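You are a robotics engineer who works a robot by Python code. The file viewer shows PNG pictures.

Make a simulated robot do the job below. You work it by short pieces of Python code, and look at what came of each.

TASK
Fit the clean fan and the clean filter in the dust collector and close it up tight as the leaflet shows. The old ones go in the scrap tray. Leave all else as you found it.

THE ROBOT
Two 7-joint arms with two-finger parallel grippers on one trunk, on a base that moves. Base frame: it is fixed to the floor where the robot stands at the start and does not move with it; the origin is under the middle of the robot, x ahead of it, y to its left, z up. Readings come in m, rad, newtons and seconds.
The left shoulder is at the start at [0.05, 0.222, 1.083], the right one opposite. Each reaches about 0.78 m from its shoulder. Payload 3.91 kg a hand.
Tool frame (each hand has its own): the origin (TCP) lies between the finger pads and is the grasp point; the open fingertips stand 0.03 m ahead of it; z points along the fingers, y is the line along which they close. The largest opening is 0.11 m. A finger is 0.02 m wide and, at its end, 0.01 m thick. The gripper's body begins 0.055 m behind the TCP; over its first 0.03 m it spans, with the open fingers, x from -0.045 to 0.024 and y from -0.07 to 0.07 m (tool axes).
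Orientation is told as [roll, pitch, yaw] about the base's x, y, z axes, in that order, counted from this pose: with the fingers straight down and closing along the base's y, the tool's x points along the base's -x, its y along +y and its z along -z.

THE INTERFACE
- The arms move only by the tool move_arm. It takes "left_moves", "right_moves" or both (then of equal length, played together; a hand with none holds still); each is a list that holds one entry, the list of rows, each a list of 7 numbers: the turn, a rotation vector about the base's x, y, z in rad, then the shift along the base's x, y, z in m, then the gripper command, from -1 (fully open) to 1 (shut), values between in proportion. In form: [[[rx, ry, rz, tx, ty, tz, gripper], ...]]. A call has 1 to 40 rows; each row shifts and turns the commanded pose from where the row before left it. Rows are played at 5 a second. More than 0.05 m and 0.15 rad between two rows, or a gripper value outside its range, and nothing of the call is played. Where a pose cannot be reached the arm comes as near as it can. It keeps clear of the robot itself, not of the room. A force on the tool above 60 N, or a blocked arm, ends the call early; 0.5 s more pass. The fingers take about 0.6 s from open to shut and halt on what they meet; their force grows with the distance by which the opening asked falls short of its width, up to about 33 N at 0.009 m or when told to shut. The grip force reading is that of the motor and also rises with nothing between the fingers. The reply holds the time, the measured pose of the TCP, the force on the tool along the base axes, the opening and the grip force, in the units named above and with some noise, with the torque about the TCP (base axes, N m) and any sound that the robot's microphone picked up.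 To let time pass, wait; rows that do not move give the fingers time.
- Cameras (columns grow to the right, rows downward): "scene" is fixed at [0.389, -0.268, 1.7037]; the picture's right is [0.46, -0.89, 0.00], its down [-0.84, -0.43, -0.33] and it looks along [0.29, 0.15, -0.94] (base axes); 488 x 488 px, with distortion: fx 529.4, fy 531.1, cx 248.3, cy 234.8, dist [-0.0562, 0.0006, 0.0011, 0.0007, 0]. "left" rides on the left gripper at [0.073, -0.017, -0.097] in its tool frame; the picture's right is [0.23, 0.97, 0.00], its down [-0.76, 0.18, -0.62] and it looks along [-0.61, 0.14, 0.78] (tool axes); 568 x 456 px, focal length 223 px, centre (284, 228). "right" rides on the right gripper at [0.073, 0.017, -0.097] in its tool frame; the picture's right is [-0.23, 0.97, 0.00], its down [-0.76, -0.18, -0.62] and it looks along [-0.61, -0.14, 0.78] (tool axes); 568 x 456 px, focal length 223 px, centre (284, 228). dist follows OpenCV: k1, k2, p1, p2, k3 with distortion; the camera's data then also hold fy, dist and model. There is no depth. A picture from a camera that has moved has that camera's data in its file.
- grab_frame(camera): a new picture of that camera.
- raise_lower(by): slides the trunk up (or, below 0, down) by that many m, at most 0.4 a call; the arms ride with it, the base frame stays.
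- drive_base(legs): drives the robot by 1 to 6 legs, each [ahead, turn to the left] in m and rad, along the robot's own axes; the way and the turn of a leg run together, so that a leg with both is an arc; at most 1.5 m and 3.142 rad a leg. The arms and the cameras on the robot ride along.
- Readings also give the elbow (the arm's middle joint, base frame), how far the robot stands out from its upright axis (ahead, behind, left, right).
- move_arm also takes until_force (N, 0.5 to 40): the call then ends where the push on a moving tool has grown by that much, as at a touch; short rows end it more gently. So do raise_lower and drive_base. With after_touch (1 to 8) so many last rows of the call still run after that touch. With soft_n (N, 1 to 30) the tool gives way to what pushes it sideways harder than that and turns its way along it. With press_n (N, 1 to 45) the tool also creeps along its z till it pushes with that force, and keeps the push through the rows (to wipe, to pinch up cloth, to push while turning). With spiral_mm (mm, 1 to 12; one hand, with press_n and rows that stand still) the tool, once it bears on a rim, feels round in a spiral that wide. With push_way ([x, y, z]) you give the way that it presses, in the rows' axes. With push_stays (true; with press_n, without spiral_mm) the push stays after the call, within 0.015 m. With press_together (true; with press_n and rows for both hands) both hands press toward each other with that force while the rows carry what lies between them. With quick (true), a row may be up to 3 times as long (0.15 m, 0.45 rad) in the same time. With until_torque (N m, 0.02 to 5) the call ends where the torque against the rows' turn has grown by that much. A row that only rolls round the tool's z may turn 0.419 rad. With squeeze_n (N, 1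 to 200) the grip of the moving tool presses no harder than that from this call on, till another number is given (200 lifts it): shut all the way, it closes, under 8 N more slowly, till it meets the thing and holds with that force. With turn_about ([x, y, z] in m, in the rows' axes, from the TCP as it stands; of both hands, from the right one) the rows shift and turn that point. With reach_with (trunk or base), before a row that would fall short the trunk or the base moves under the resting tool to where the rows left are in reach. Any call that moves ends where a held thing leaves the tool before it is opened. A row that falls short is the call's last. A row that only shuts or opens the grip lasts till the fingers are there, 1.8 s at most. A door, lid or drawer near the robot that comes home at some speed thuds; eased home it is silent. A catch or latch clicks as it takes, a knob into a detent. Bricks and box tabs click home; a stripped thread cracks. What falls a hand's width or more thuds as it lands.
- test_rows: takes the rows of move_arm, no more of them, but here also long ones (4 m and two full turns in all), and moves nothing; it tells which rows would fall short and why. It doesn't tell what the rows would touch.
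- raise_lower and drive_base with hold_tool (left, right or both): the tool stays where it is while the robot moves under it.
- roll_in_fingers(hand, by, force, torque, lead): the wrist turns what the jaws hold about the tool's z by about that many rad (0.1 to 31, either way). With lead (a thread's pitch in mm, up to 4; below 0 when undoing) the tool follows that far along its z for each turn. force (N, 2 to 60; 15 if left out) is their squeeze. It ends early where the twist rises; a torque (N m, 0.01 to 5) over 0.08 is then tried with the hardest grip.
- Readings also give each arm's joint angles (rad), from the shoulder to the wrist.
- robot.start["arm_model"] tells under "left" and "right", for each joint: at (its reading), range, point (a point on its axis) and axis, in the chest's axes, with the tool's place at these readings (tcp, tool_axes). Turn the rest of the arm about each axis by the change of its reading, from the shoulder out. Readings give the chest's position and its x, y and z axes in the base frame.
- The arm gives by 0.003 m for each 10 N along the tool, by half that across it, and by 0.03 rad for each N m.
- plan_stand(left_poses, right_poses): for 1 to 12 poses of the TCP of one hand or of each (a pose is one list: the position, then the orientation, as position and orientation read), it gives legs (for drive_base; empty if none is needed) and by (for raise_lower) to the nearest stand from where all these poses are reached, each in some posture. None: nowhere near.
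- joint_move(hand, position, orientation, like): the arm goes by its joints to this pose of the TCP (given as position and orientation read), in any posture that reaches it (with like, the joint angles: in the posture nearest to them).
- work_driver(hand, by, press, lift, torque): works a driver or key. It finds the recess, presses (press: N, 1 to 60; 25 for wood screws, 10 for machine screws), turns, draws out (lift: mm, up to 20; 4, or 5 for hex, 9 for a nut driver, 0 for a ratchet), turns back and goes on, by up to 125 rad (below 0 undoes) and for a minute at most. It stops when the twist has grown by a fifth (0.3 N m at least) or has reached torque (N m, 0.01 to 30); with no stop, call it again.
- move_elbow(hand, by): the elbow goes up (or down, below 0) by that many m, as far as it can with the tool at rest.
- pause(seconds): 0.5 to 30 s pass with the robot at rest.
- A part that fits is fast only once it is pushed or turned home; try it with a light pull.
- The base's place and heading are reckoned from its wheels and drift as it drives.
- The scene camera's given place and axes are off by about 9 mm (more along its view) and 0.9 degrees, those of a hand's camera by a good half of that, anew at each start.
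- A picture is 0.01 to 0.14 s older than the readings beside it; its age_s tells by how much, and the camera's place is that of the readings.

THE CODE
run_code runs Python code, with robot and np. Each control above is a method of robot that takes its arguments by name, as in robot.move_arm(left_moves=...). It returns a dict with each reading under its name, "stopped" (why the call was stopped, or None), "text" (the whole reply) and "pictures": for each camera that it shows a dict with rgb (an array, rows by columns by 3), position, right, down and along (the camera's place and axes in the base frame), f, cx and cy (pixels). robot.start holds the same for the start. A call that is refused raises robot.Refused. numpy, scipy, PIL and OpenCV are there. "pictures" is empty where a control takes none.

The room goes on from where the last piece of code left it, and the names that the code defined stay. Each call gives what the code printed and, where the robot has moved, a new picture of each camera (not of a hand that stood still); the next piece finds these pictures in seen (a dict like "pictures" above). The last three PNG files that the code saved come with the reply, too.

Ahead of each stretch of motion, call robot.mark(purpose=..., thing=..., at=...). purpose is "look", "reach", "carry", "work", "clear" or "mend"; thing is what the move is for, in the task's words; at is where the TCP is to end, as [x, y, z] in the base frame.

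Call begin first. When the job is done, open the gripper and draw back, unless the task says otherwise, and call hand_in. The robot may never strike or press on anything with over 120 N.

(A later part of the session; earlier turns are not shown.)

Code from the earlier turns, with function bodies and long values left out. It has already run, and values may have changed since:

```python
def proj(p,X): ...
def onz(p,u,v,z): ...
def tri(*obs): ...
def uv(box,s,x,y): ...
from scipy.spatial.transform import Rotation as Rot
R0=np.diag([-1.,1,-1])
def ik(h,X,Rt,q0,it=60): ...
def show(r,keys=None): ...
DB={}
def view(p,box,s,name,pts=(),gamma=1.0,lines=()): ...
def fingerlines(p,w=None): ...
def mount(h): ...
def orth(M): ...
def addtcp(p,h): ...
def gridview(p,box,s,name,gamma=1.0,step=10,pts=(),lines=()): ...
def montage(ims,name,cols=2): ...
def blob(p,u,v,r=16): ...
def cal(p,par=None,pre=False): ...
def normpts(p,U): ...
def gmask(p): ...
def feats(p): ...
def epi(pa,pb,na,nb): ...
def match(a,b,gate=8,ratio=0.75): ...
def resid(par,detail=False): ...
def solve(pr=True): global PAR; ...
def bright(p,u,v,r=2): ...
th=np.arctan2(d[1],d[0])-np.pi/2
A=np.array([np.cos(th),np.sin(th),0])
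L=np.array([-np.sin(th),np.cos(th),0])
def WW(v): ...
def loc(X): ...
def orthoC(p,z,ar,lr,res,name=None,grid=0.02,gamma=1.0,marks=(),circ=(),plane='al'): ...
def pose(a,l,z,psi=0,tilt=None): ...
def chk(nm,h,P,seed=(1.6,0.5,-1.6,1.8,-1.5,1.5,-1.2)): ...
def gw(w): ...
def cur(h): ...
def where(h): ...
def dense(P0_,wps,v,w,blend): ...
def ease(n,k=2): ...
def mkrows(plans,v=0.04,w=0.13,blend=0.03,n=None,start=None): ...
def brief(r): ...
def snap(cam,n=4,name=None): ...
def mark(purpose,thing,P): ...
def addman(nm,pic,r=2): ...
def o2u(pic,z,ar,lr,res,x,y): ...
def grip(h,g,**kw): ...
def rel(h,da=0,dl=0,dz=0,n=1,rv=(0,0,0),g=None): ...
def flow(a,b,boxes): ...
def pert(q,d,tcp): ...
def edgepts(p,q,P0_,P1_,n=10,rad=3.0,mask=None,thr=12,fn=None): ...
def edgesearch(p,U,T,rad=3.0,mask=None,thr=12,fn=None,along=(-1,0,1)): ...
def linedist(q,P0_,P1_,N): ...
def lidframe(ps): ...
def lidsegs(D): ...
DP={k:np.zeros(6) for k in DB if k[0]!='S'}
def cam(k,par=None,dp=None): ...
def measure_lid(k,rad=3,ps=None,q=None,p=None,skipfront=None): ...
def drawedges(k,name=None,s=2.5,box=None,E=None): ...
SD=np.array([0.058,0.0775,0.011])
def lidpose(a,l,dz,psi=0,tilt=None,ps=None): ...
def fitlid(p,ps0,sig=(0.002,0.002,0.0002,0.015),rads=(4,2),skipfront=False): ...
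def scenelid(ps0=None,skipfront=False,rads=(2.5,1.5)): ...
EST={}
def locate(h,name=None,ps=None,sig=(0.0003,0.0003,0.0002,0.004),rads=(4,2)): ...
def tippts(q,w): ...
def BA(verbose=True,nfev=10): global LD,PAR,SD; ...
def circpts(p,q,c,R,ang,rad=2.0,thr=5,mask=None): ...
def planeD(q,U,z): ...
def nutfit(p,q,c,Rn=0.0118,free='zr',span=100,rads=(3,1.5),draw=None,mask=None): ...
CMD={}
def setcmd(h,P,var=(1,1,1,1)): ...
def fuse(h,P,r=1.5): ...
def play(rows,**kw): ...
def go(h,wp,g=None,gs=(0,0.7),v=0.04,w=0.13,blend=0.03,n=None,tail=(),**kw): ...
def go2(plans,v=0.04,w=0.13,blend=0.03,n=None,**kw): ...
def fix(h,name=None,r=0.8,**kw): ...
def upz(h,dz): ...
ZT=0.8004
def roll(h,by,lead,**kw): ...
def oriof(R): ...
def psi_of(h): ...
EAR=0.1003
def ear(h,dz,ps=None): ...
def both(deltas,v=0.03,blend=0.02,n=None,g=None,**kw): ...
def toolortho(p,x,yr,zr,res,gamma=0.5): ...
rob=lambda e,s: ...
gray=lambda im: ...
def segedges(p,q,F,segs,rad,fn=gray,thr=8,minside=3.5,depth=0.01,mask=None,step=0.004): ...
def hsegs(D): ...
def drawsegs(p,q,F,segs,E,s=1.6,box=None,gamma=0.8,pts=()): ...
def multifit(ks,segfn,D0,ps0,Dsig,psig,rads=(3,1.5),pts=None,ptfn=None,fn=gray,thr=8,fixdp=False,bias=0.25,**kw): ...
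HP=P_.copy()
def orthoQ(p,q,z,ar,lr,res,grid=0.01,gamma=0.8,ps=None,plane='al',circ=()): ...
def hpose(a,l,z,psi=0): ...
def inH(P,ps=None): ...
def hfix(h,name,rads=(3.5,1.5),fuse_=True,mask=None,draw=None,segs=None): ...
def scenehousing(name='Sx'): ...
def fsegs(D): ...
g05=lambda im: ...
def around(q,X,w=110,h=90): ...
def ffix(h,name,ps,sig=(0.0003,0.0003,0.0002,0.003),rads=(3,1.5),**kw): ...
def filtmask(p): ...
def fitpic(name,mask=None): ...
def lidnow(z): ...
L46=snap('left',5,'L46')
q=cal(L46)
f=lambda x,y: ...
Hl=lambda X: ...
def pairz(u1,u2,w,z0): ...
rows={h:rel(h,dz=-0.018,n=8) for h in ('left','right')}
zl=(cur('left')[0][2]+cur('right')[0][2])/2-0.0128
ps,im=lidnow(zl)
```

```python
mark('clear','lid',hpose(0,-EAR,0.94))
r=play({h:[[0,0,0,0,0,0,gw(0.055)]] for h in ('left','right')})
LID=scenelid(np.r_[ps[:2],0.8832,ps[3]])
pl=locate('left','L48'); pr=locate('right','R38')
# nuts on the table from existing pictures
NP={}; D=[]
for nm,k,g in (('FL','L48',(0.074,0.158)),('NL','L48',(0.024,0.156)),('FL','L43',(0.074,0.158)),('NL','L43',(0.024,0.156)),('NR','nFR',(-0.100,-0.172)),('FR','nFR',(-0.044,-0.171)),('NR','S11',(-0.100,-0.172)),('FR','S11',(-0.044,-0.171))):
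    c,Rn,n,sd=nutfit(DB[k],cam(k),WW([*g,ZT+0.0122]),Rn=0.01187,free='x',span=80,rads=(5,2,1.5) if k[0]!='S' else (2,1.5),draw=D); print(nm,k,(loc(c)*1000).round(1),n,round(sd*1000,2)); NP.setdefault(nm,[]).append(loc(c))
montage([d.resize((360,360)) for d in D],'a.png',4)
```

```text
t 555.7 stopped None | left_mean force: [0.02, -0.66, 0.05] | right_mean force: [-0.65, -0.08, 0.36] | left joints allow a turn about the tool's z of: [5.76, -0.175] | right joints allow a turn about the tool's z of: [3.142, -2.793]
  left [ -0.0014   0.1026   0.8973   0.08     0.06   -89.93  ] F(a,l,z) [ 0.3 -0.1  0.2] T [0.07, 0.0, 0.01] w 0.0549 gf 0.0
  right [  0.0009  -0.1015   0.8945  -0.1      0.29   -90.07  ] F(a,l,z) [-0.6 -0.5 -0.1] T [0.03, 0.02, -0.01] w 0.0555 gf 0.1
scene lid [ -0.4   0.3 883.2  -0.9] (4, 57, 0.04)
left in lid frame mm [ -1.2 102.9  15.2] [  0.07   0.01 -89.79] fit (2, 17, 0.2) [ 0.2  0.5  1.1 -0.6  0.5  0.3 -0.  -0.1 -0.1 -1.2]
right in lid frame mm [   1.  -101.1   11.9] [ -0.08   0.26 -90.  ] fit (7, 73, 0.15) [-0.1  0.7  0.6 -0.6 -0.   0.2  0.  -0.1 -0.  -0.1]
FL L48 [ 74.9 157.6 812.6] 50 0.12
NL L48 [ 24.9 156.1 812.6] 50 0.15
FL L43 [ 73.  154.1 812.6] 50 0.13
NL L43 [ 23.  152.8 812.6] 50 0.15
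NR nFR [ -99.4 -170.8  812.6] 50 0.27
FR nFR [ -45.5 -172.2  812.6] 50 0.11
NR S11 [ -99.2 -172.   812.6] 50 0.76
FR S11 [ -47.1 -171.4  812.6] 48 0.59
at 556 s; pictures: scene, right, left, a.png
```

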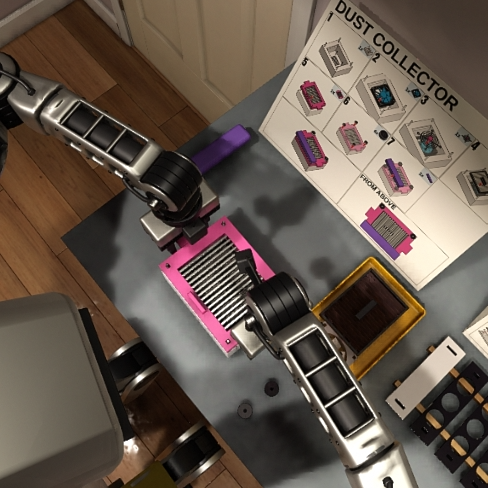

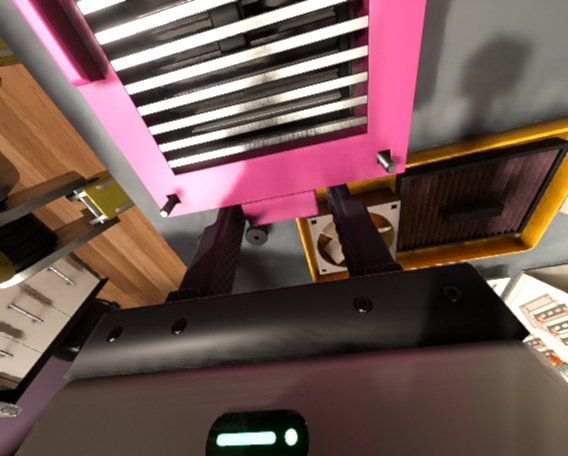

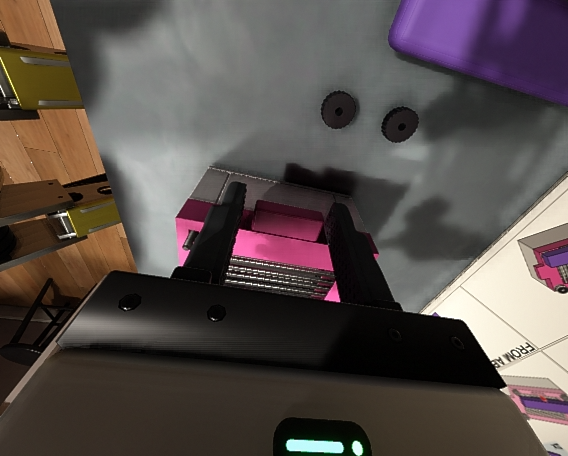

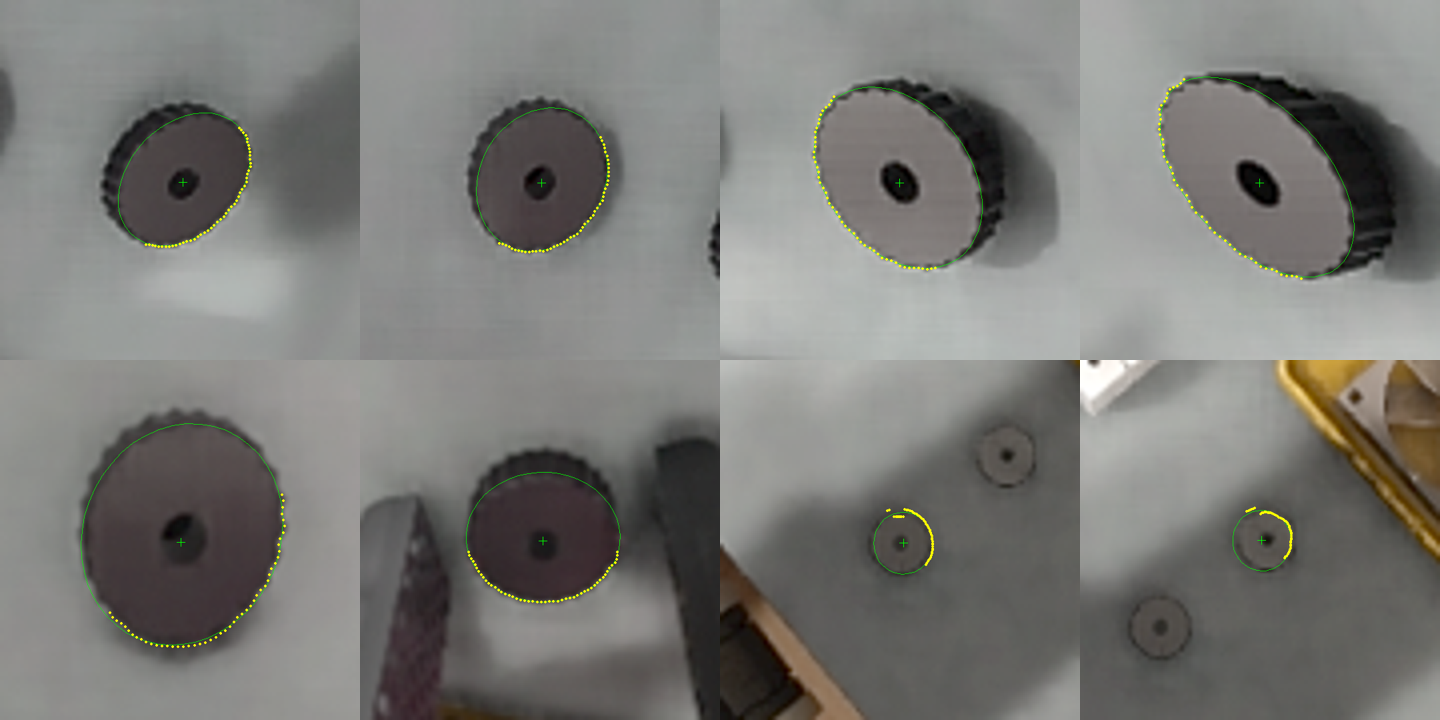

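```python
NUT={'FL':(0.074,0.1565),'NL':(0.024,0.155),'NR':(-0.0997,-0.1717),'FR':(-0.0453,-0.172)}
mark('reach','far left and near right knurled nuts',pose(*NUT['FL'],ZT+0.032,-90))
plans={'left':{'wp':[upz('left',0.045),pose(*NUT['FL'],0.93,-90),pose(*NUT['FL'],ZT+0.048,-90)],'g':gw(0.036),'gs':(0.3,0.7)},
       'right':{'wp':[upz('right',0.05),pose(-0.08,-0.165,0.945,0),pose(*NUT['NR'],0.90,30),pose(*NUT['NR'],ZT+0.048,30)],'g':gw(0.036),'gs':(0.3,0.7)}}
rows=mkrows(plans,0.035,0.148,0.018,start=CMD); t=robot.test_rows(left_moves=[rows['left']],right_moves=[rows['right']])['text']; print(len(rows['left']),t)
def nutrel(h,name,guess,ztop,D=None,span=80,rads=(5,2,1.5)):
    p=snap(h,5,name); c,Rn,n,sd=nutfit(p,cal(p),WW([*guess,ztop]),Rn=0.01187,free='x',span=span,rads=rads,draw=D)
    d=c-p['tcp']; print(h,'nut at',(loc(c)*1000).round(1),'minus tcp (a,l,z)',(np.r_[d@A,d@L,d[2]]*1000).round(1),n,round(sd*1000,2)); return np.r_[d@A,d@L,d[2]],loc(c)
if 'every row' in t:
    r=play(rows); D=[]
    eL,cL=nutrel('left','L49',NUT['FL'],ZT+0.0122,D); eR,cR=nutrel('right','R39',NUT['NR'],ZT+0.0122,D)
    S12=snap('scene',8,'S12'); LID=scenelid(LID)
    st=[(sa*SD[0],sl*SD[1],0.002) for sa in(-1,1) for sl in(-1,1)]
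    montage(D,'a.png'); orthoQ(S12,cam('S12'),0.8954,(-0.075,0.075),(-0.095,0.095),0.00013,ps=LID,circ=st).save('b.png')
```

```text
20 every row is in reach
   left reading-cmd mm [1.1 1.9 1.1]
   right reading-cmd mm [-0.8  1.2 -1.1]
t 560.0 stopped None | left joints allow a turn about the tool's z of: [5.411, -0.524] | right joints allow a turn about the tool's z of: [5.061, -0.873]
  left [  0.0751   0.1584   0.8495   0.09    -0.22   -90.17  ] F(a,l,z) [0.5 1.3 0.3] T [0.02, 0.02, -0.02] w 0.0364 gf 0.0
  right [-0.1005 -0.1705  0.8473  0.14   -0.14   29.66  ] F(a,l,z) [-0.4  0.2  0.9] T [0.02, -0.02, 0.04] w 0.0356 gf 0.1
left nut at [ 75.3 157.3 812.6] minus tcp (a,l,z) [  0.2  -1.1 -36.9] 50 0.08
right nut at [-100.  -170.9  812.6] minus tcp (a,l,z) [  0.5  -0.4 -34.7] 50 0.07
scene lid [ -0.4   0.2 883.2   0.4] (8, 97, 0.05)
at 560 s; pictures: scene, right, left, a.png, b.png
```

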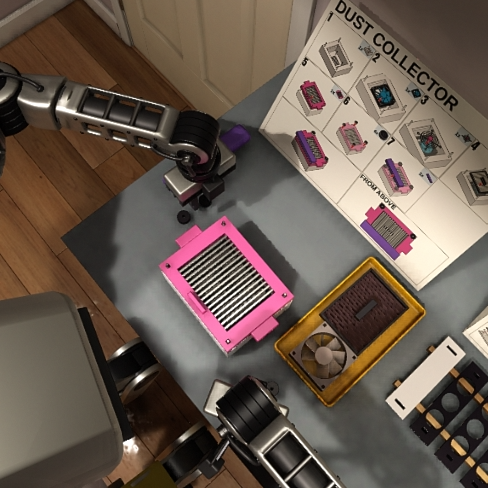

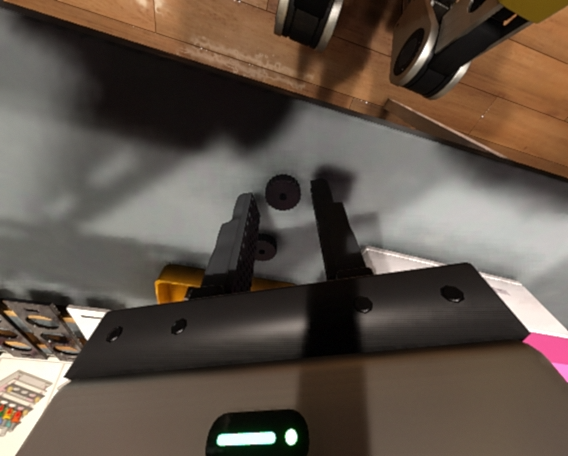

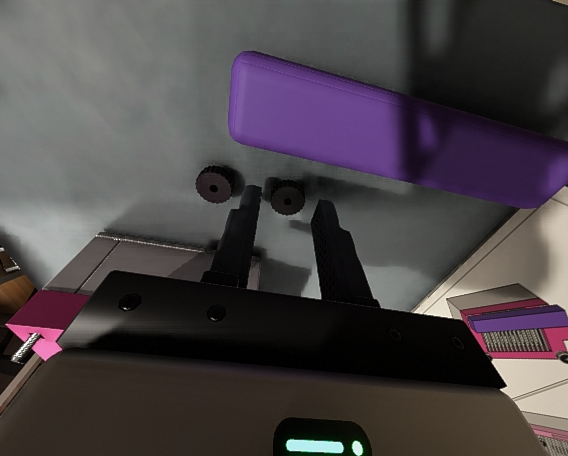

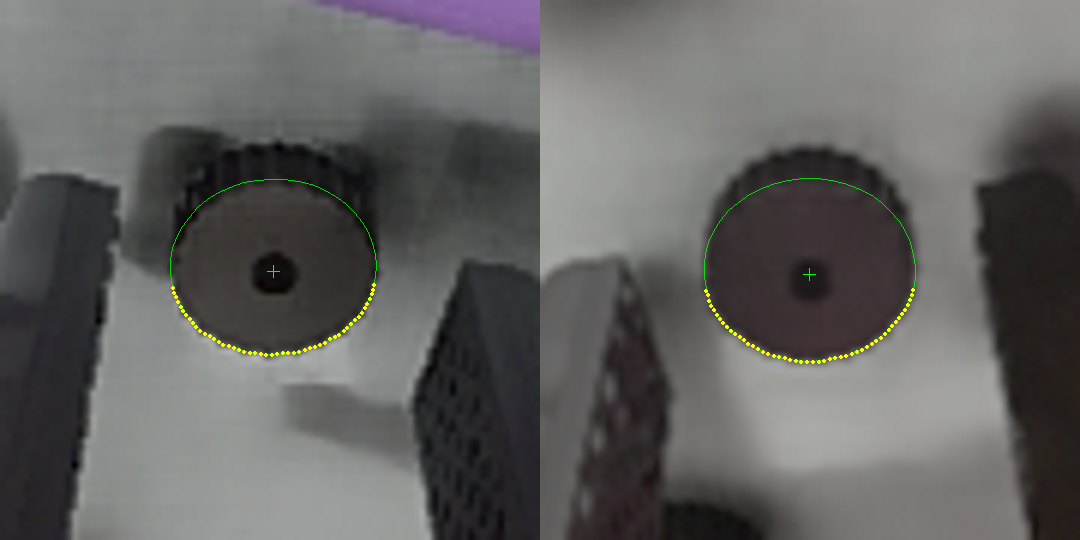

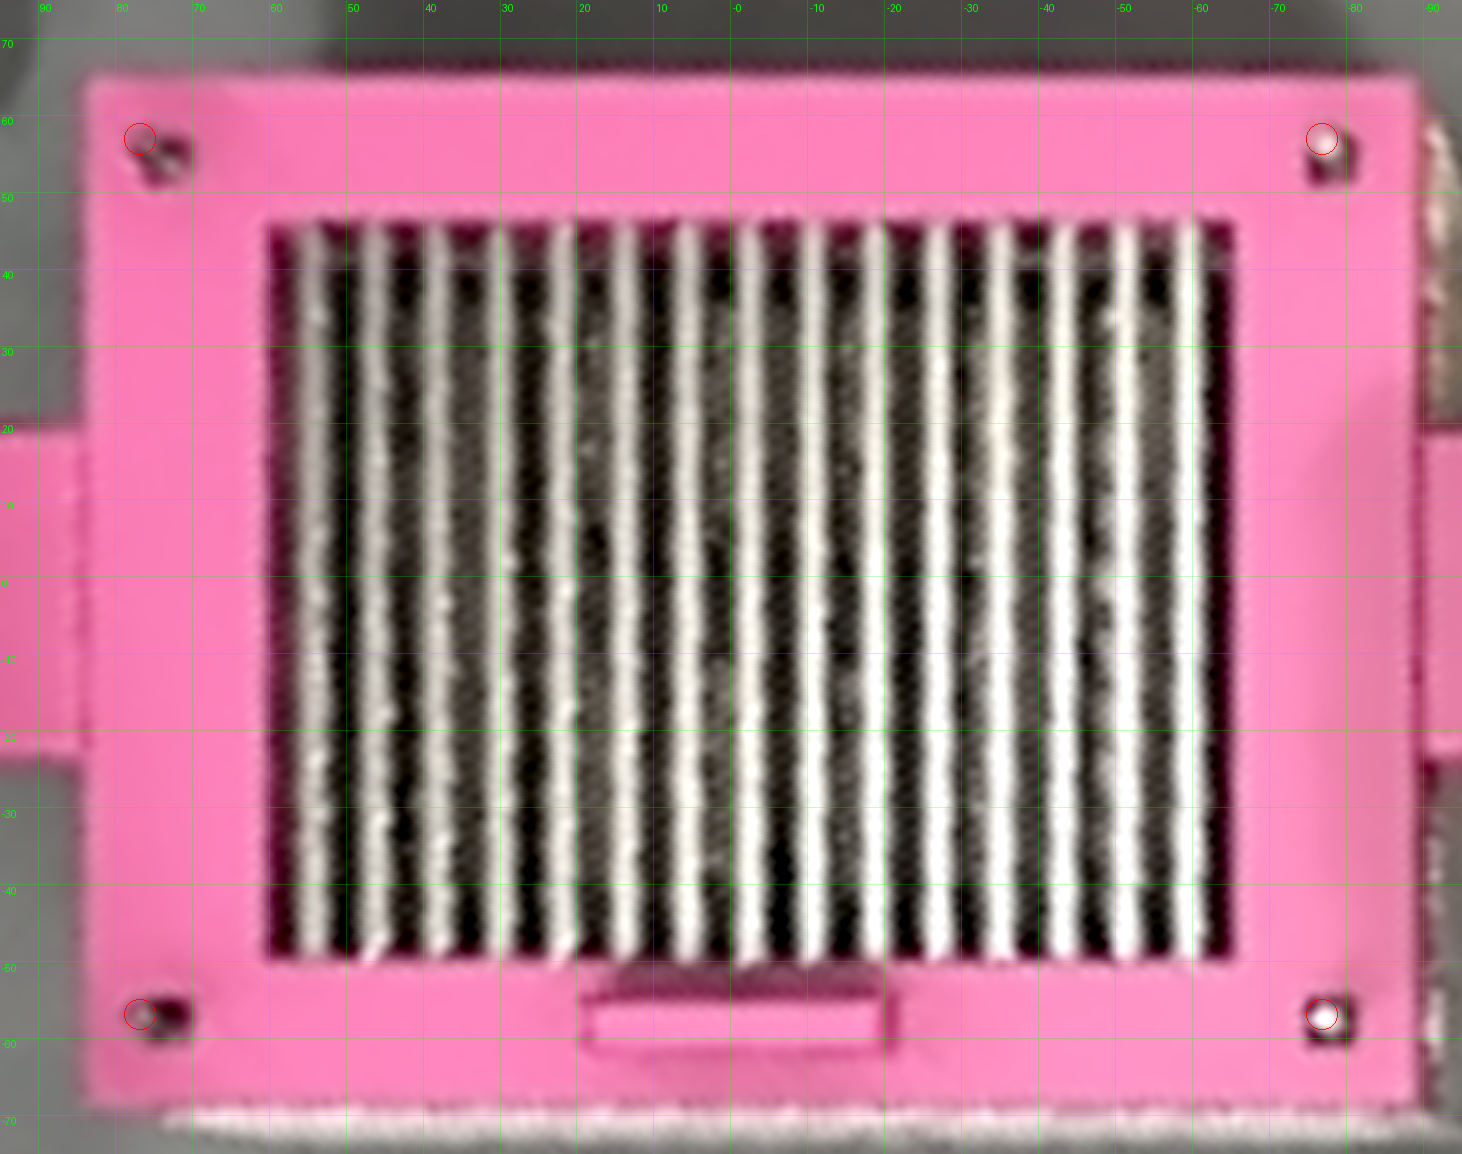

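```python
plans={'left':{'wp':[pose(0.0745,0.1565,ZT+0.0325,-90)]},'right':{'wp':[pose(-0.0995,-0.1715,ZT+0.0325,30)]}}
r=go2(plans,v=0.008,until_force=4)
r=play({h:[[0,0,0,0,0,0,1.0]] for h in ('left','right')},squeeze_n=15)
def nutinhand(h,name,D=None):
    p=snap(h,5,name); q=cal({'cam':h,'Rt':R0.copy(),'tcp':np.zeros(3),'f':222.9,'cx':284.,'cy':228.,'rgb':p['rgb']})
    # hole centre (dark disc) and far rim, in a level frame fixed to the tool
    c,Rn,n,sd=nutfit(p,q,np.array([0,0,-0.0203]),Rn=0.01187,free='x',span=55,rads=(4,2,1.5),draw=D); print(h,'nut top in tool x,y mm',(-c[0]*1000).round(1),(c[1]*1000).round(1),n,round(sd*1000,2)); return np.array([-c[0],c[1],0])
D=[]; nL=nutinhand('left','L50',D); nR=nutinhand('right','R40',D); montage(D,'a.png')
```

```text
left reading-cmd mm [-0.3 -0.7  1.1]
   right reading-cmd mm [ 1.2  0.6 -0.7]
t 561.5 stopped None | left joints allow a turn about the tool's z of: [5.411, -0.524] | right joints allow a turn about the tool's z of: [5.236, -0.873]
  left [  0.0742   0.1558   0.834    0.02    -0.17   -90.19  ] F(a,l,z) [-1.2  1.3  0.3] T [-0.02, -0.02, -0.02] w 0.0364 gf 0.0
  right [-0.0983 -0.1709  0.8322  0.03   -0.19   29.67  ] F(a,l,z) [ 0.1 -0.3 -0.2] T [0.0, -0.02, -0.05] w 0.0356 gf 0.1
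t 562.9 stopped None | left_mean force: [-0.09, -0.08, 0.05] | right_mean force: [0.14, 0.24, 0.06] | left joints allow a turn about the tool's z of: [5.411, -0.524] | right joints allow a turn about the tool's z of: [5.236, -0.873]
  left [  0.0743   0.156    0.8339   0.01    -0.17   -90.2   ] F(a,l,z) [-0.2 -0.1  0.6] T [0.02, -0.01, -0.02] w 0.0232 gf 15.9
  right [-0.0983 -0.1711  0.8321  0.03   -0.18   29.64  ] F(a,l,z) [ 0.1 -0.3 -1.1] T [0.01, 0.04, 0.01] w 0.0219 gf 12.5
left nut top in tool x,y mm 0.5 -0.1 49 0.18
right nut top in tool x,y mm 1.2 -0.5 47 0.27
at 563 s; pictures: scene, right, left, a.png
```

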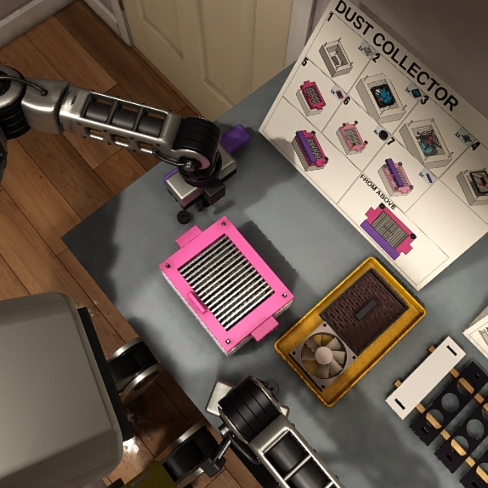

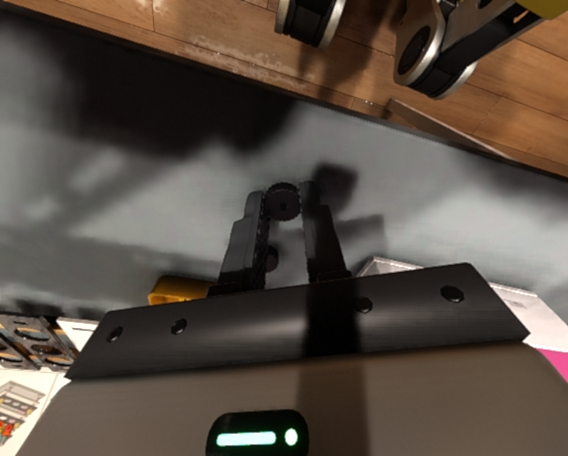

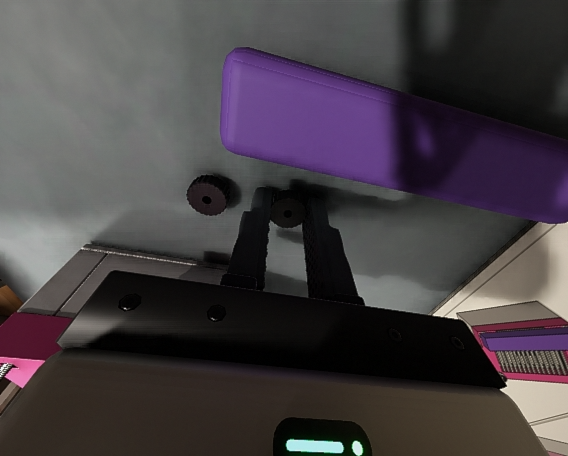

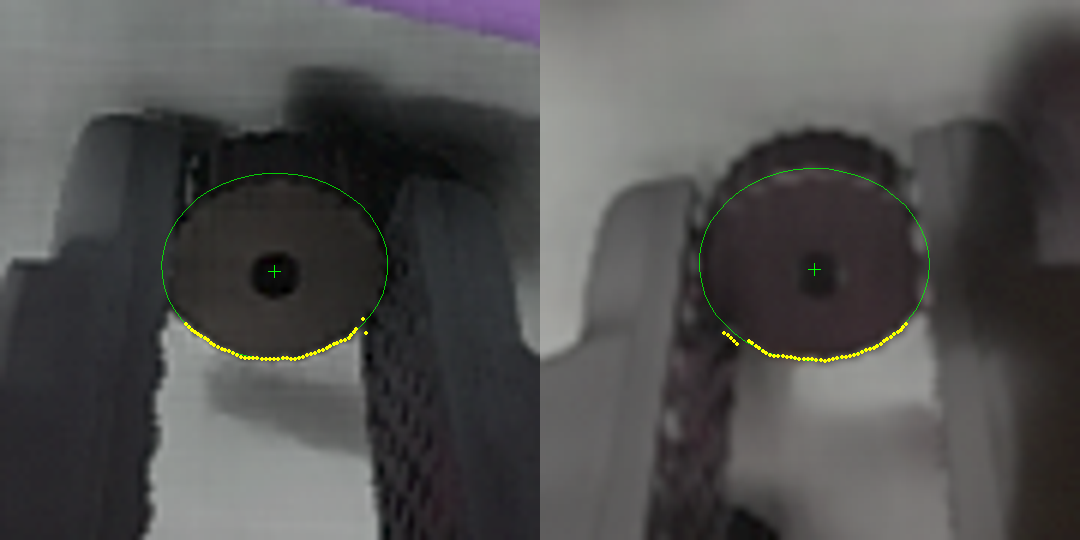

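```python
SO=np.array([-0.0006,-0.0005])
def stud(sa,sl,dz,psi): return lidpose(sa*SD[0]+SO[0],sl*SD[1]+SO[1],dz,psi)
mark('carry','far left knurled nut',stud(1,1,0.0357,-90))
r=go('left',[upz('left',0.115),stud(1,1,0.07,-90),stud(1,1,0.058,-90)],v=0.035,blend=0.014)
p=fix('left','L51')
view(p['q'],(220,130,350,260),6,'a.png',gamma=0.6,pts=[stud(1,1,z,0)[0] for z in (0,0.0122)])
```

```text
left reading-cmd mm [-1.5  0.6 -1.7]
t 564.9 stopped None | left joints allow a turn about the tool's z of: [5.585, -0.175]
  left [  0.0543   0.0771   0.9395   0.05    -0.14   -90.14  ] F(a,l,z) [-0.4 -1.  -0.3] T [0.04, 0.0, 0.0] w 0.0232 gf 16.1
left in lid frame mm [54.7 75.  55.2] [  0.04  -0.14 -90.24] fit (8, 97, 0.17) [-0.8 -1.4 -1.1  0.   0.1  0.   0.   0.2  0.1  1.3]
   vision-cmd mm [-1.3 -1.4 -2.4]
at 565 s; pictures: scene, left, a.png
```

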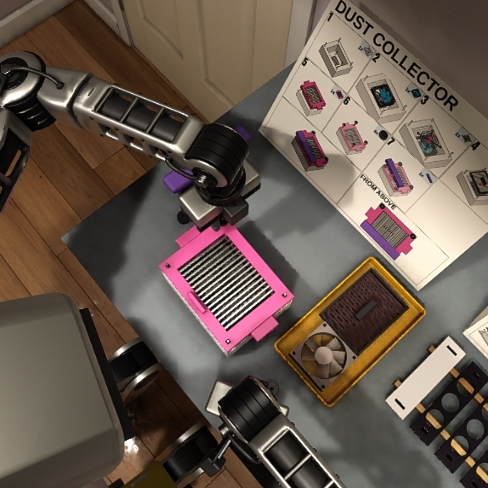

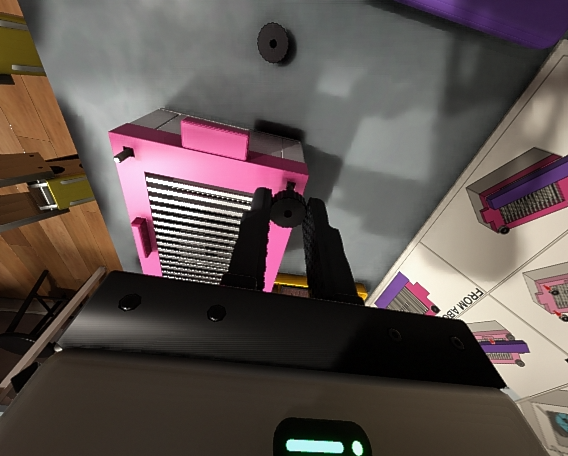

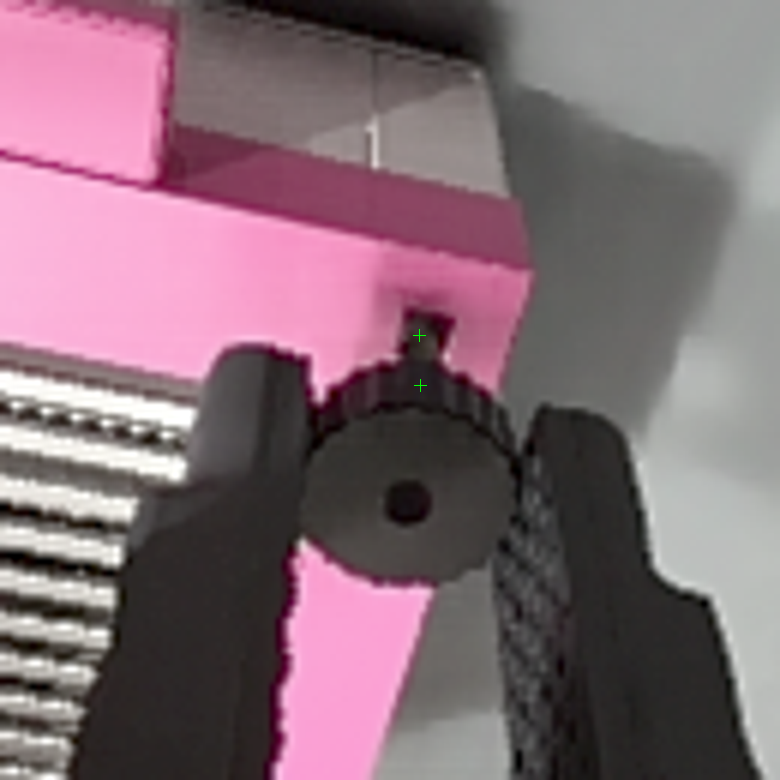

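```python
def inL(P): return Rot.from_euler('z',th+LID[3]).as_matrix().T@(P[0]-WW(LID[:3]))
TG=np.array([0.0567,0.0763])
r=go('left',[lidpose(TG[0]+0.0002,TG[1]+0.0002,0.0475,-90)],v=0.004,until_force=2.5)
p=fix('left','L52'); e=inL(EST['left'])[:2]-TG; print(e)
if np.linalg.norm(e)<0.0009:
    mark('work','far left knurled nut',lidpose(*TG,0.0325,-90))
    r=play({'left':rel('left',dz=-0.015,n=8)},until_force=3)
    p=fix('left','L53')
view(p['q'],(220,130,350,260),6,'a.png',gamma=0.6,pts=[lidpose(*TG,z,0)[0] for z in (0,0.0122)])
```

```text
left reading-cmd mm [0.5 2.1 0.1]
t 566.2 stopped None | left joints allow a turn about the tool's z of: [5.585, -0.175]
  left [  0.0569   0.0788   0.9308   0.08    -0.07   -90.27  ] F(a,l,z) [-0.4  0.8 -0.2] T [0.04, -0.04, 0.01] w 0.0232 gf 15.9
left in lid frame mm [57.4 76.5 47.5] [  0.05  -0.1  -90.36] fit (8, 88, 0.25) [-0.9 -1.6 -0.1 -0.2  0.7  0.1  0.   0.2  0.   1.4]
   vision-cmd mm [ 0.4 -0.3 -0. ]
[0.00065671 0.00017063]
   left reading-cmd mm [-0.9  0.6  5.2]
t 568.1 stopped stopped in row 7 (left hand): the force on the tool changed by as much as was asked; the commanded pose now lies on the row's line, as far along as the tool got | left joints allow a turn about the tool's z of: [5.585, -0.175] | stopped in row 7 (left hand): the force on the tool changed by as much as was asked; the commanded pose now lies on the row's line, as far along as the tool got
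  left [  0.0557   0.0775   0.9209  -0.14    -0.18   -90.21  ] F(a,l,z) [-0.8 -2.7 -1.1] T [-0.04, 0.02, 0.03] w 0.0232 gf 16.1
left in lid frame mm [56.9 75.9 37.6] [ -0.1   -0.17 -90.47] fit (7, 82, 0.15) [-0.1 -1.1 -0.  -0.1 -0.8 -0.5 -0.   0.1  0.   3.7]
   vision-cmd mm [-0.  -0.9  0.1]
at 568 s; pictures: scene, left, a.png
```

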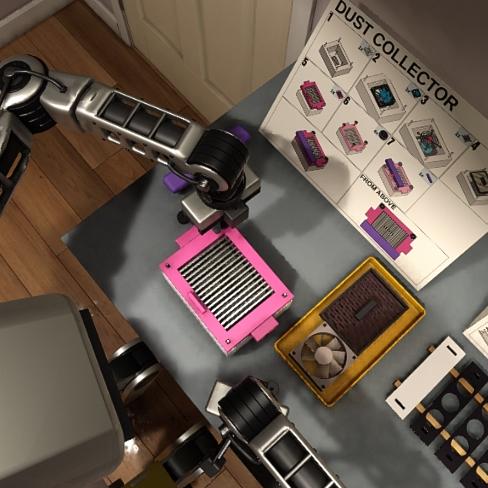

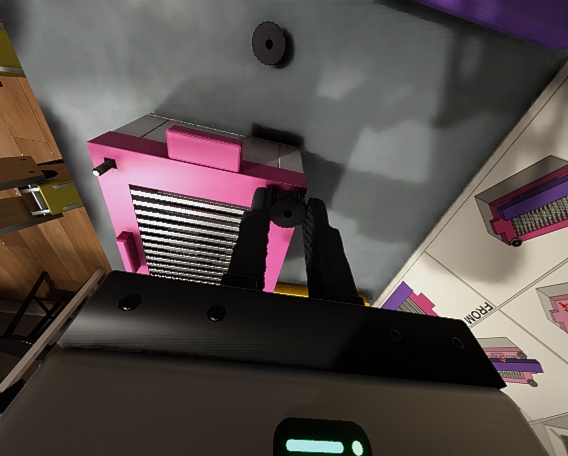

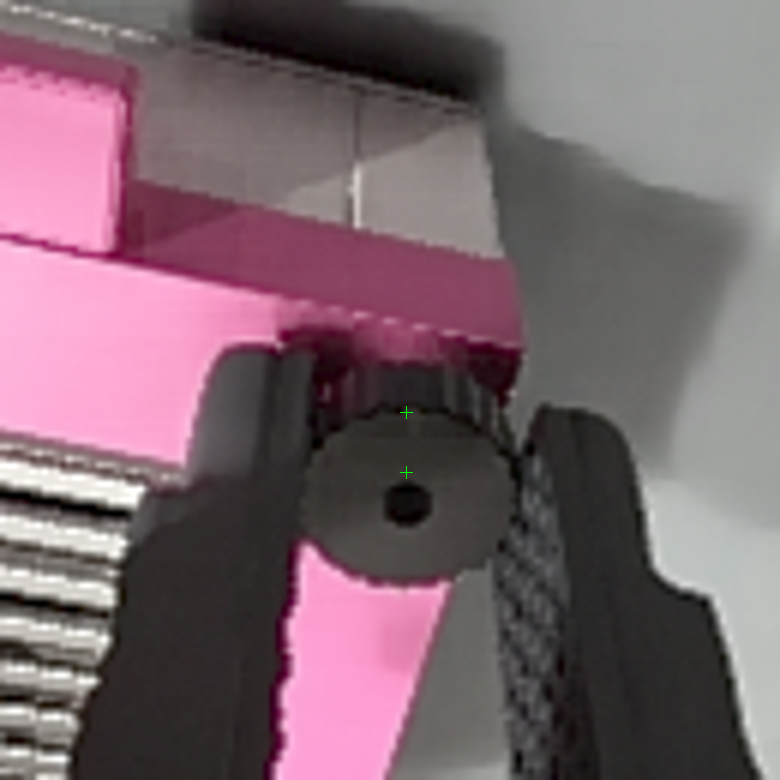

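```python
r=play({'left':rel('left',dl=-0.0005,dz=-0.0025,n=2)})
r=roll('left',31,0.8,force=15,torque=0.2); print(r['text'])
def nuttop(h,name,tg,D=None):
    ps=scenelid(); p=locate(h,name,sig=(0.001,0.001,0.0002,0.01))
    c,Rn,n,sd=nutfit(p,p['q'],lidframe(LID)((tg[0],tg[1],0.013)),free='z',Rn=0.01187,draw=D,span=65); print('nut top above lid mm',round((c[2]-LID[2])*1000,2),n,round(sd*1000,2)); return p
D=[]; p=nuttop('left','L54',TG,D); montage(D,'a.png',1)
```

```text
left reading-cmd mm [-0.5  1.1  2.1]
t 568.7 stopped None | left joints allow a turn about the tool's z of: [5.585, -0.175]
  left [  0.0559   0.0773   0.9204  -0.2     -0.18   -90.19  ] F(a,l,z) [-3.2 -1.3  1. ] T [-0.01, 0.14, 0.01] w 0.0232 gf 16.4
t 636.6 stopped None | left_mean force: [-0.17, -0.11, 0.15] | right_mean force: [0.06, -0.22, -0.05] | fingers rolled: 24.086 | strokes: 8
  left [  0.0572   0.0764   0.916   -0.07    -0.37   -31.19  ] F(a,l,z) [ 0.7 -0.6 -0.8] T [0.03, 0.02, 0.0] w 0.0363 gf 0.1
time: 636.6
left_position: [0.637, -0.1038, 0.9169]
left_orientation: [-0.003, -0.006, -0.964]
left_contact_force: [0.4, -0.8, -0.8]
left_mean force: [-0.17, -0.11, 0.15]
left_ft_torque: [0.03, 0.02, 0.0]
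left_width: 0.0363
left_gripper_force: 0.1
left_joint angles: [1.433, 0.621, -1.297, 1.789, -1.642, 1.777, -2.529]
left_elbow: [0.6183, 0.1779, 1.0471]
right_position: [0.3937, -0.27, 0.8317]
right_orientation: [0.0, -0.003, 0.094]
right_contact_force: [-0.4, -0.3, -0.3]
right_mean force: [0.06, -0.22, -0.05]
right_ft_torque: [0.0, 0.04, -0.01]
right_width: 0.0219
right_gripper_force: 12.5
right_joint angles: [1.356, 0.747, -1.587, 2.354, -1.798, 1.566, -2.061]
right_elbow: [0.266, -0.5318, 1.0256]
trunk travel left (down, up): [-0.319, 0.164]
robot x, y, heading: [0.1874, -0.0399, -0.432]
stands out: [0.486, 0.293, 0.446, 0.468]
chest position: [0.1873, -0.0404, 1.0764]
chest axes: [[0.9072, -0.4208, 0.0], [0.4208, 0.9072, 0.0], [0.0, 0.0, 1.0]]
fingers rolled: 24.086
strokes: 8
scene lid [  0.1   0.6 883.2  -1.5] (8, 92, 0.05)
left in lid frame mm [56.3 76.  33.5] [ -0.11  -0.29 -31.16] fit (11, 106, 0.13) [-0.6  0.2  0.6  0.7  1.3 -0.2  0.7  0.1 -0.  -1.1]
nut top above lid mm 11.64 50 0.4
at 637 s; pictures: scene, left, a.png
```

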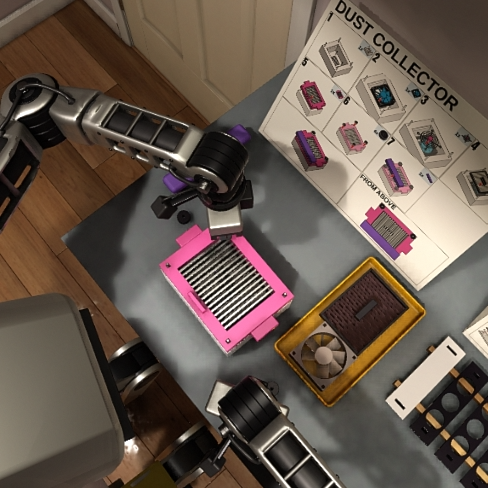

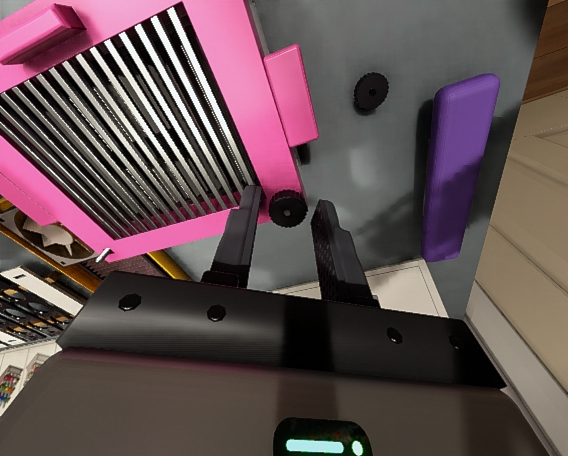

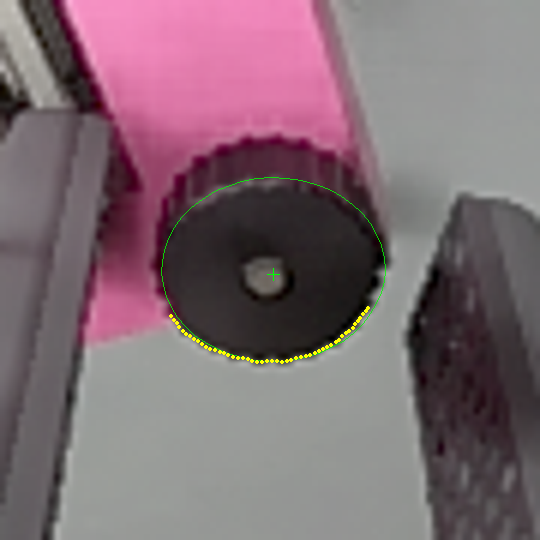

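```python
r=roll('left',9,0.8,force=15,torque=0.2)
def nuttop(h,name,tg,D=None):
    ps=scenelid(); p=locate(h,name,ps=ps,sig=(0.0005,0.0005,0.0002,0.005))
    c,Rn,n,sd=nutfit(p,p['q'],lidframe(ps)((tg[0],tg[1],0.0122)),free='x',Rn=0.01187,draw=D,span=65)
    v=c-lidframe(ps)((tg[0],tg[1],0.0122)); d=c-p['q']['position']; dh=np.r_[d[:2],0]; print('nut offset along view mm',round(v@dh/np.linalg.norm(dh)*1000,2),'-> rise',round(v@dh/np.linalg.norm(dh)**2*abs(d[2])*1000,2)); return p,ps
D=[]; p,ps=nuttop('left','L55',TG,D)
montage([view(cam(k),(240,160,340,260),7,None,gamma=0.5) for k in ('L10','L54','L55')],'a.png',3)
```

```text
t 657.8 stopped the twist at the wrist rose to the torque asked for | left_mean force: [-0.2, -0.23, 0.18] | right_mean force: [-0.04, 0.23, 0.18] | fingers rolled: 0.785 | strokes: 2 | stopped: the twist at the wrist rose to the torque asked for
  left [  0.056    0.0769   0.9166  -0.13     0.12   154.05  ] F(a,l,z) [ 0.1  0.8 -0.5] T [0.02, 0.0, 0.04] w 0.0369 gf 0.1
scene lid [  0.1   0.7 883.2  -0.9] (8, 92, 0.07)
left in lid frame mm [55.3 76.3 33.8] [ -0.23   0.19 154.18] fit (14, 129, 0.18) [-0.3  0.1  0.3  0.2 -2.1  0.1  0.1  0.  -0.  -1.2]
nut offset along view mm 0.92 -> rise 1.34
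at 658 s; pictures: scene, left
```

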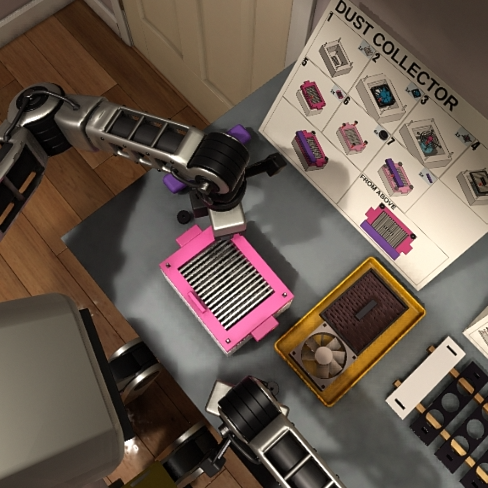

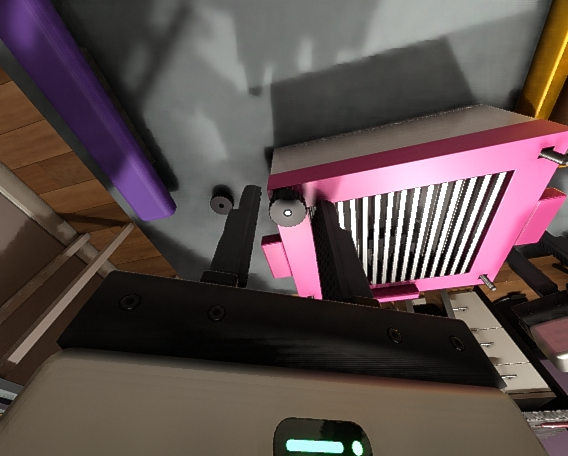

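```python
ps55=ps.copy()
def refit(k,ps):
    p=DB[k]; x,E,q=fitlid(p,ps,(0.00005,0.00005,0.00005,0.0005),(3,1.5)); DP[k]=x[:6]
obs=[]
for k in ('L54','L55'):
    refit(k,ps55); c,Rn,n,sd=nutfit(DB[k],cam(k),lidframe(ps55)((0.056,0.076,0.0122)),free='x',Rn=0.01187,span=80); obs.append((cam(k),*proj(cam(k),c)))
X,e=tri(*obs); LID=ps55.copy(); print((inL((X,))*1000).round(2),e)
montage([view(cam(k),(240,160,340,260),6,None,gamma=0.5) for k in ('L10','L54','L11','L55')],'b.png',2)
```

```text
[55.9  75.91 12.42] [0.0, 0.0]
at 658 s; pictures: b.png
```

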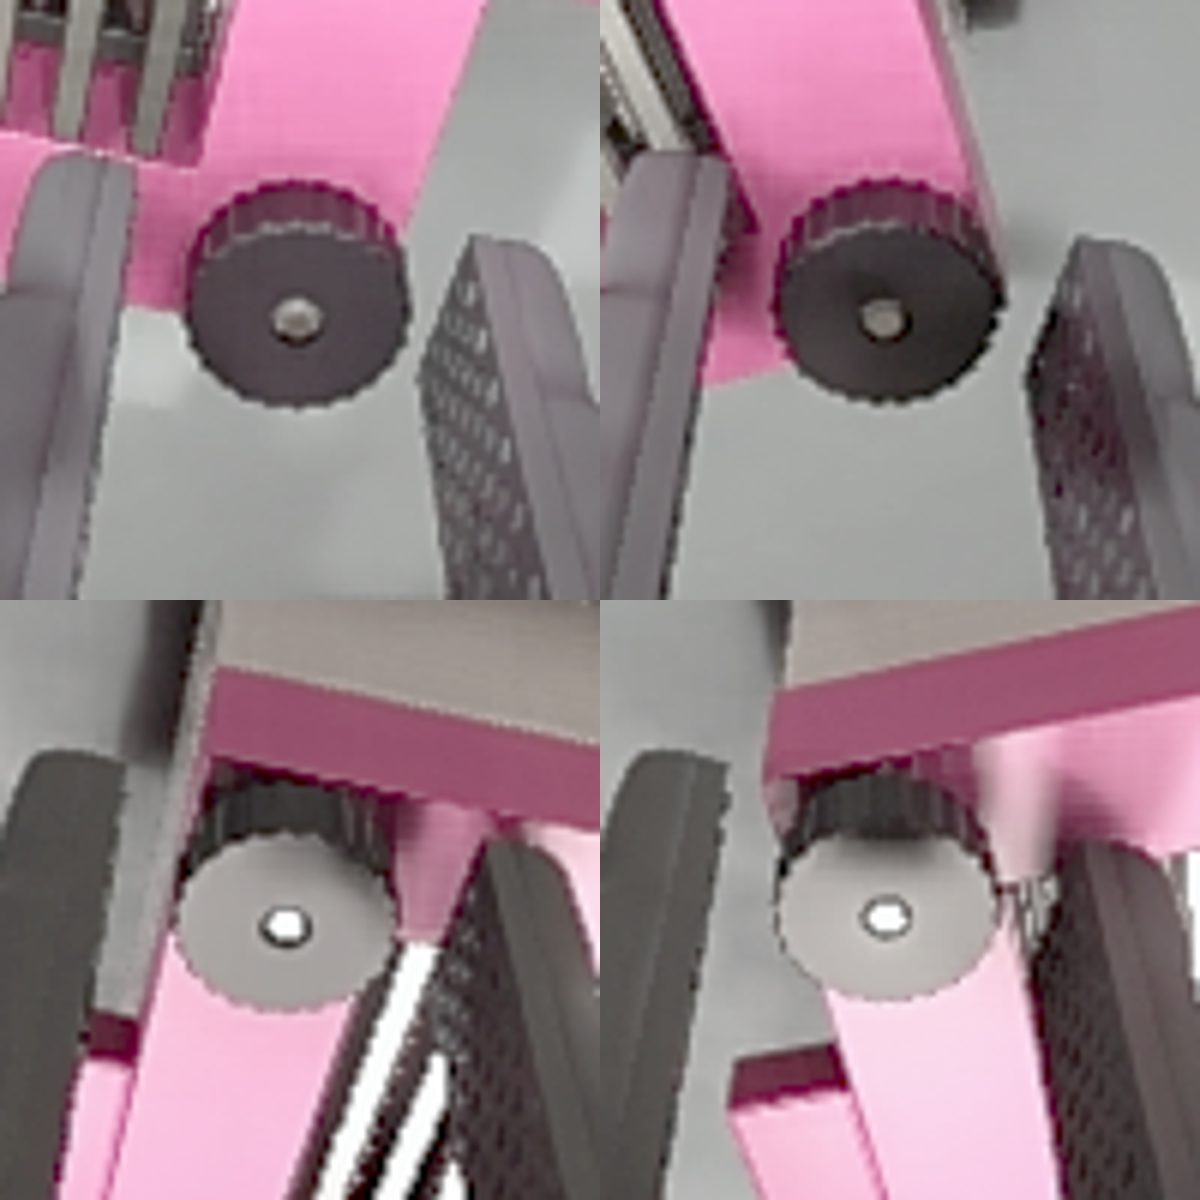

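```python
SO=np.array([-0.0009,-0.0008])
mark('carry','near right knurled nut',stud(-1,-1,0.0357,55))
plans={'left':{'wp':[upz('left',0.035),pose(0.035,0.14,0.95,240),pose(*NUT['NL'],0.905,268),pose(*NUT['NL'],ZT+0.048,268)],'g':gw(0.036)},
       'right':{'wp':[upz('right',0.115),stud(-1,-1,0.07,55),stud(-1,-1,0.058,55)]}}
rows=mkrows(plans,0.035,0.148,0.014,start=CMD); t=robot.test_rows(left_moves=[rows['left']],right_moves=[rows['right']])['text']; print(len(rows['left']),t)
if 'every row' in t:
    r=play(rows); D=[]
    eL,cL=nutrel('left','L56',NUT['NL'],ZT+0.0122,D)
    LID=scenelid(); p=fix('right','R41'); print(list(measure_lid(None,2,LID,p['q'],p,False)))
    montage([view(p['q'],(150,110,400,300),4,None,gamma=0.6,pts=[stud(-1,-1,z,0)[0] for z in (0,0.0122)]+[stud(1,-1,z,0)[0] for z in (0,0.0122)],lines=[[lidframe(LID)(v) for v in ((0.0678,-0.0878,z),(-0.0678,-0.0878,z),(-0.0678,0.0878,z))] for z in (0,-0.024)])]+D,'a.png')
```

```text
19 every row is in reach
   left reading-cmd mm [-1.   1.7 -0.8]
   right reading-cmd mm [-0.3  3.1 -1. ]
t 662.1 stopped None | left joints allow a turn about the tool's z of: [5.585, -0.349] | right joints allow a turn about the tool's z of: [5.411, -0.524]
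  left [  0.023    0.1567   0.8476  -0.17     0.04   -91.99  ] F(a,l,z) [ 0.1  0.1 -0.5] T [0.02, 0.01, -0.02] w 0.0369 gf 0.0
  right [-0.0581 -0.0738  0.9402  0.08   -0.43   54.52  ] F(a,l,z) [-0.5  0.1 -0.6] T [-0.01, -0.02, -0.03] w 0.0219 gf 12.4
left nut at [ 23.8 155.7 812.6] minus tcp (a,l,z) [  0.9  -1.  -35. ] 50 0.26
scene lid [  0.2   0.6 883.2  -2. ] (8, 72, 0.05)
right in lid frame mm [-56.7 -74.7  57.2] [ 0.07 -0.43 54.78] fit (2, 4, 0.55) [ 1.  -0.5  0.2 -0.  -0.   0.2 -0.1  0.  -0.  -2.3]
   vision-cmd mm [ 1.2  2.4 -0.5]
[5, 7]
at 662 s; pictures: scene, right, left, a.png
```

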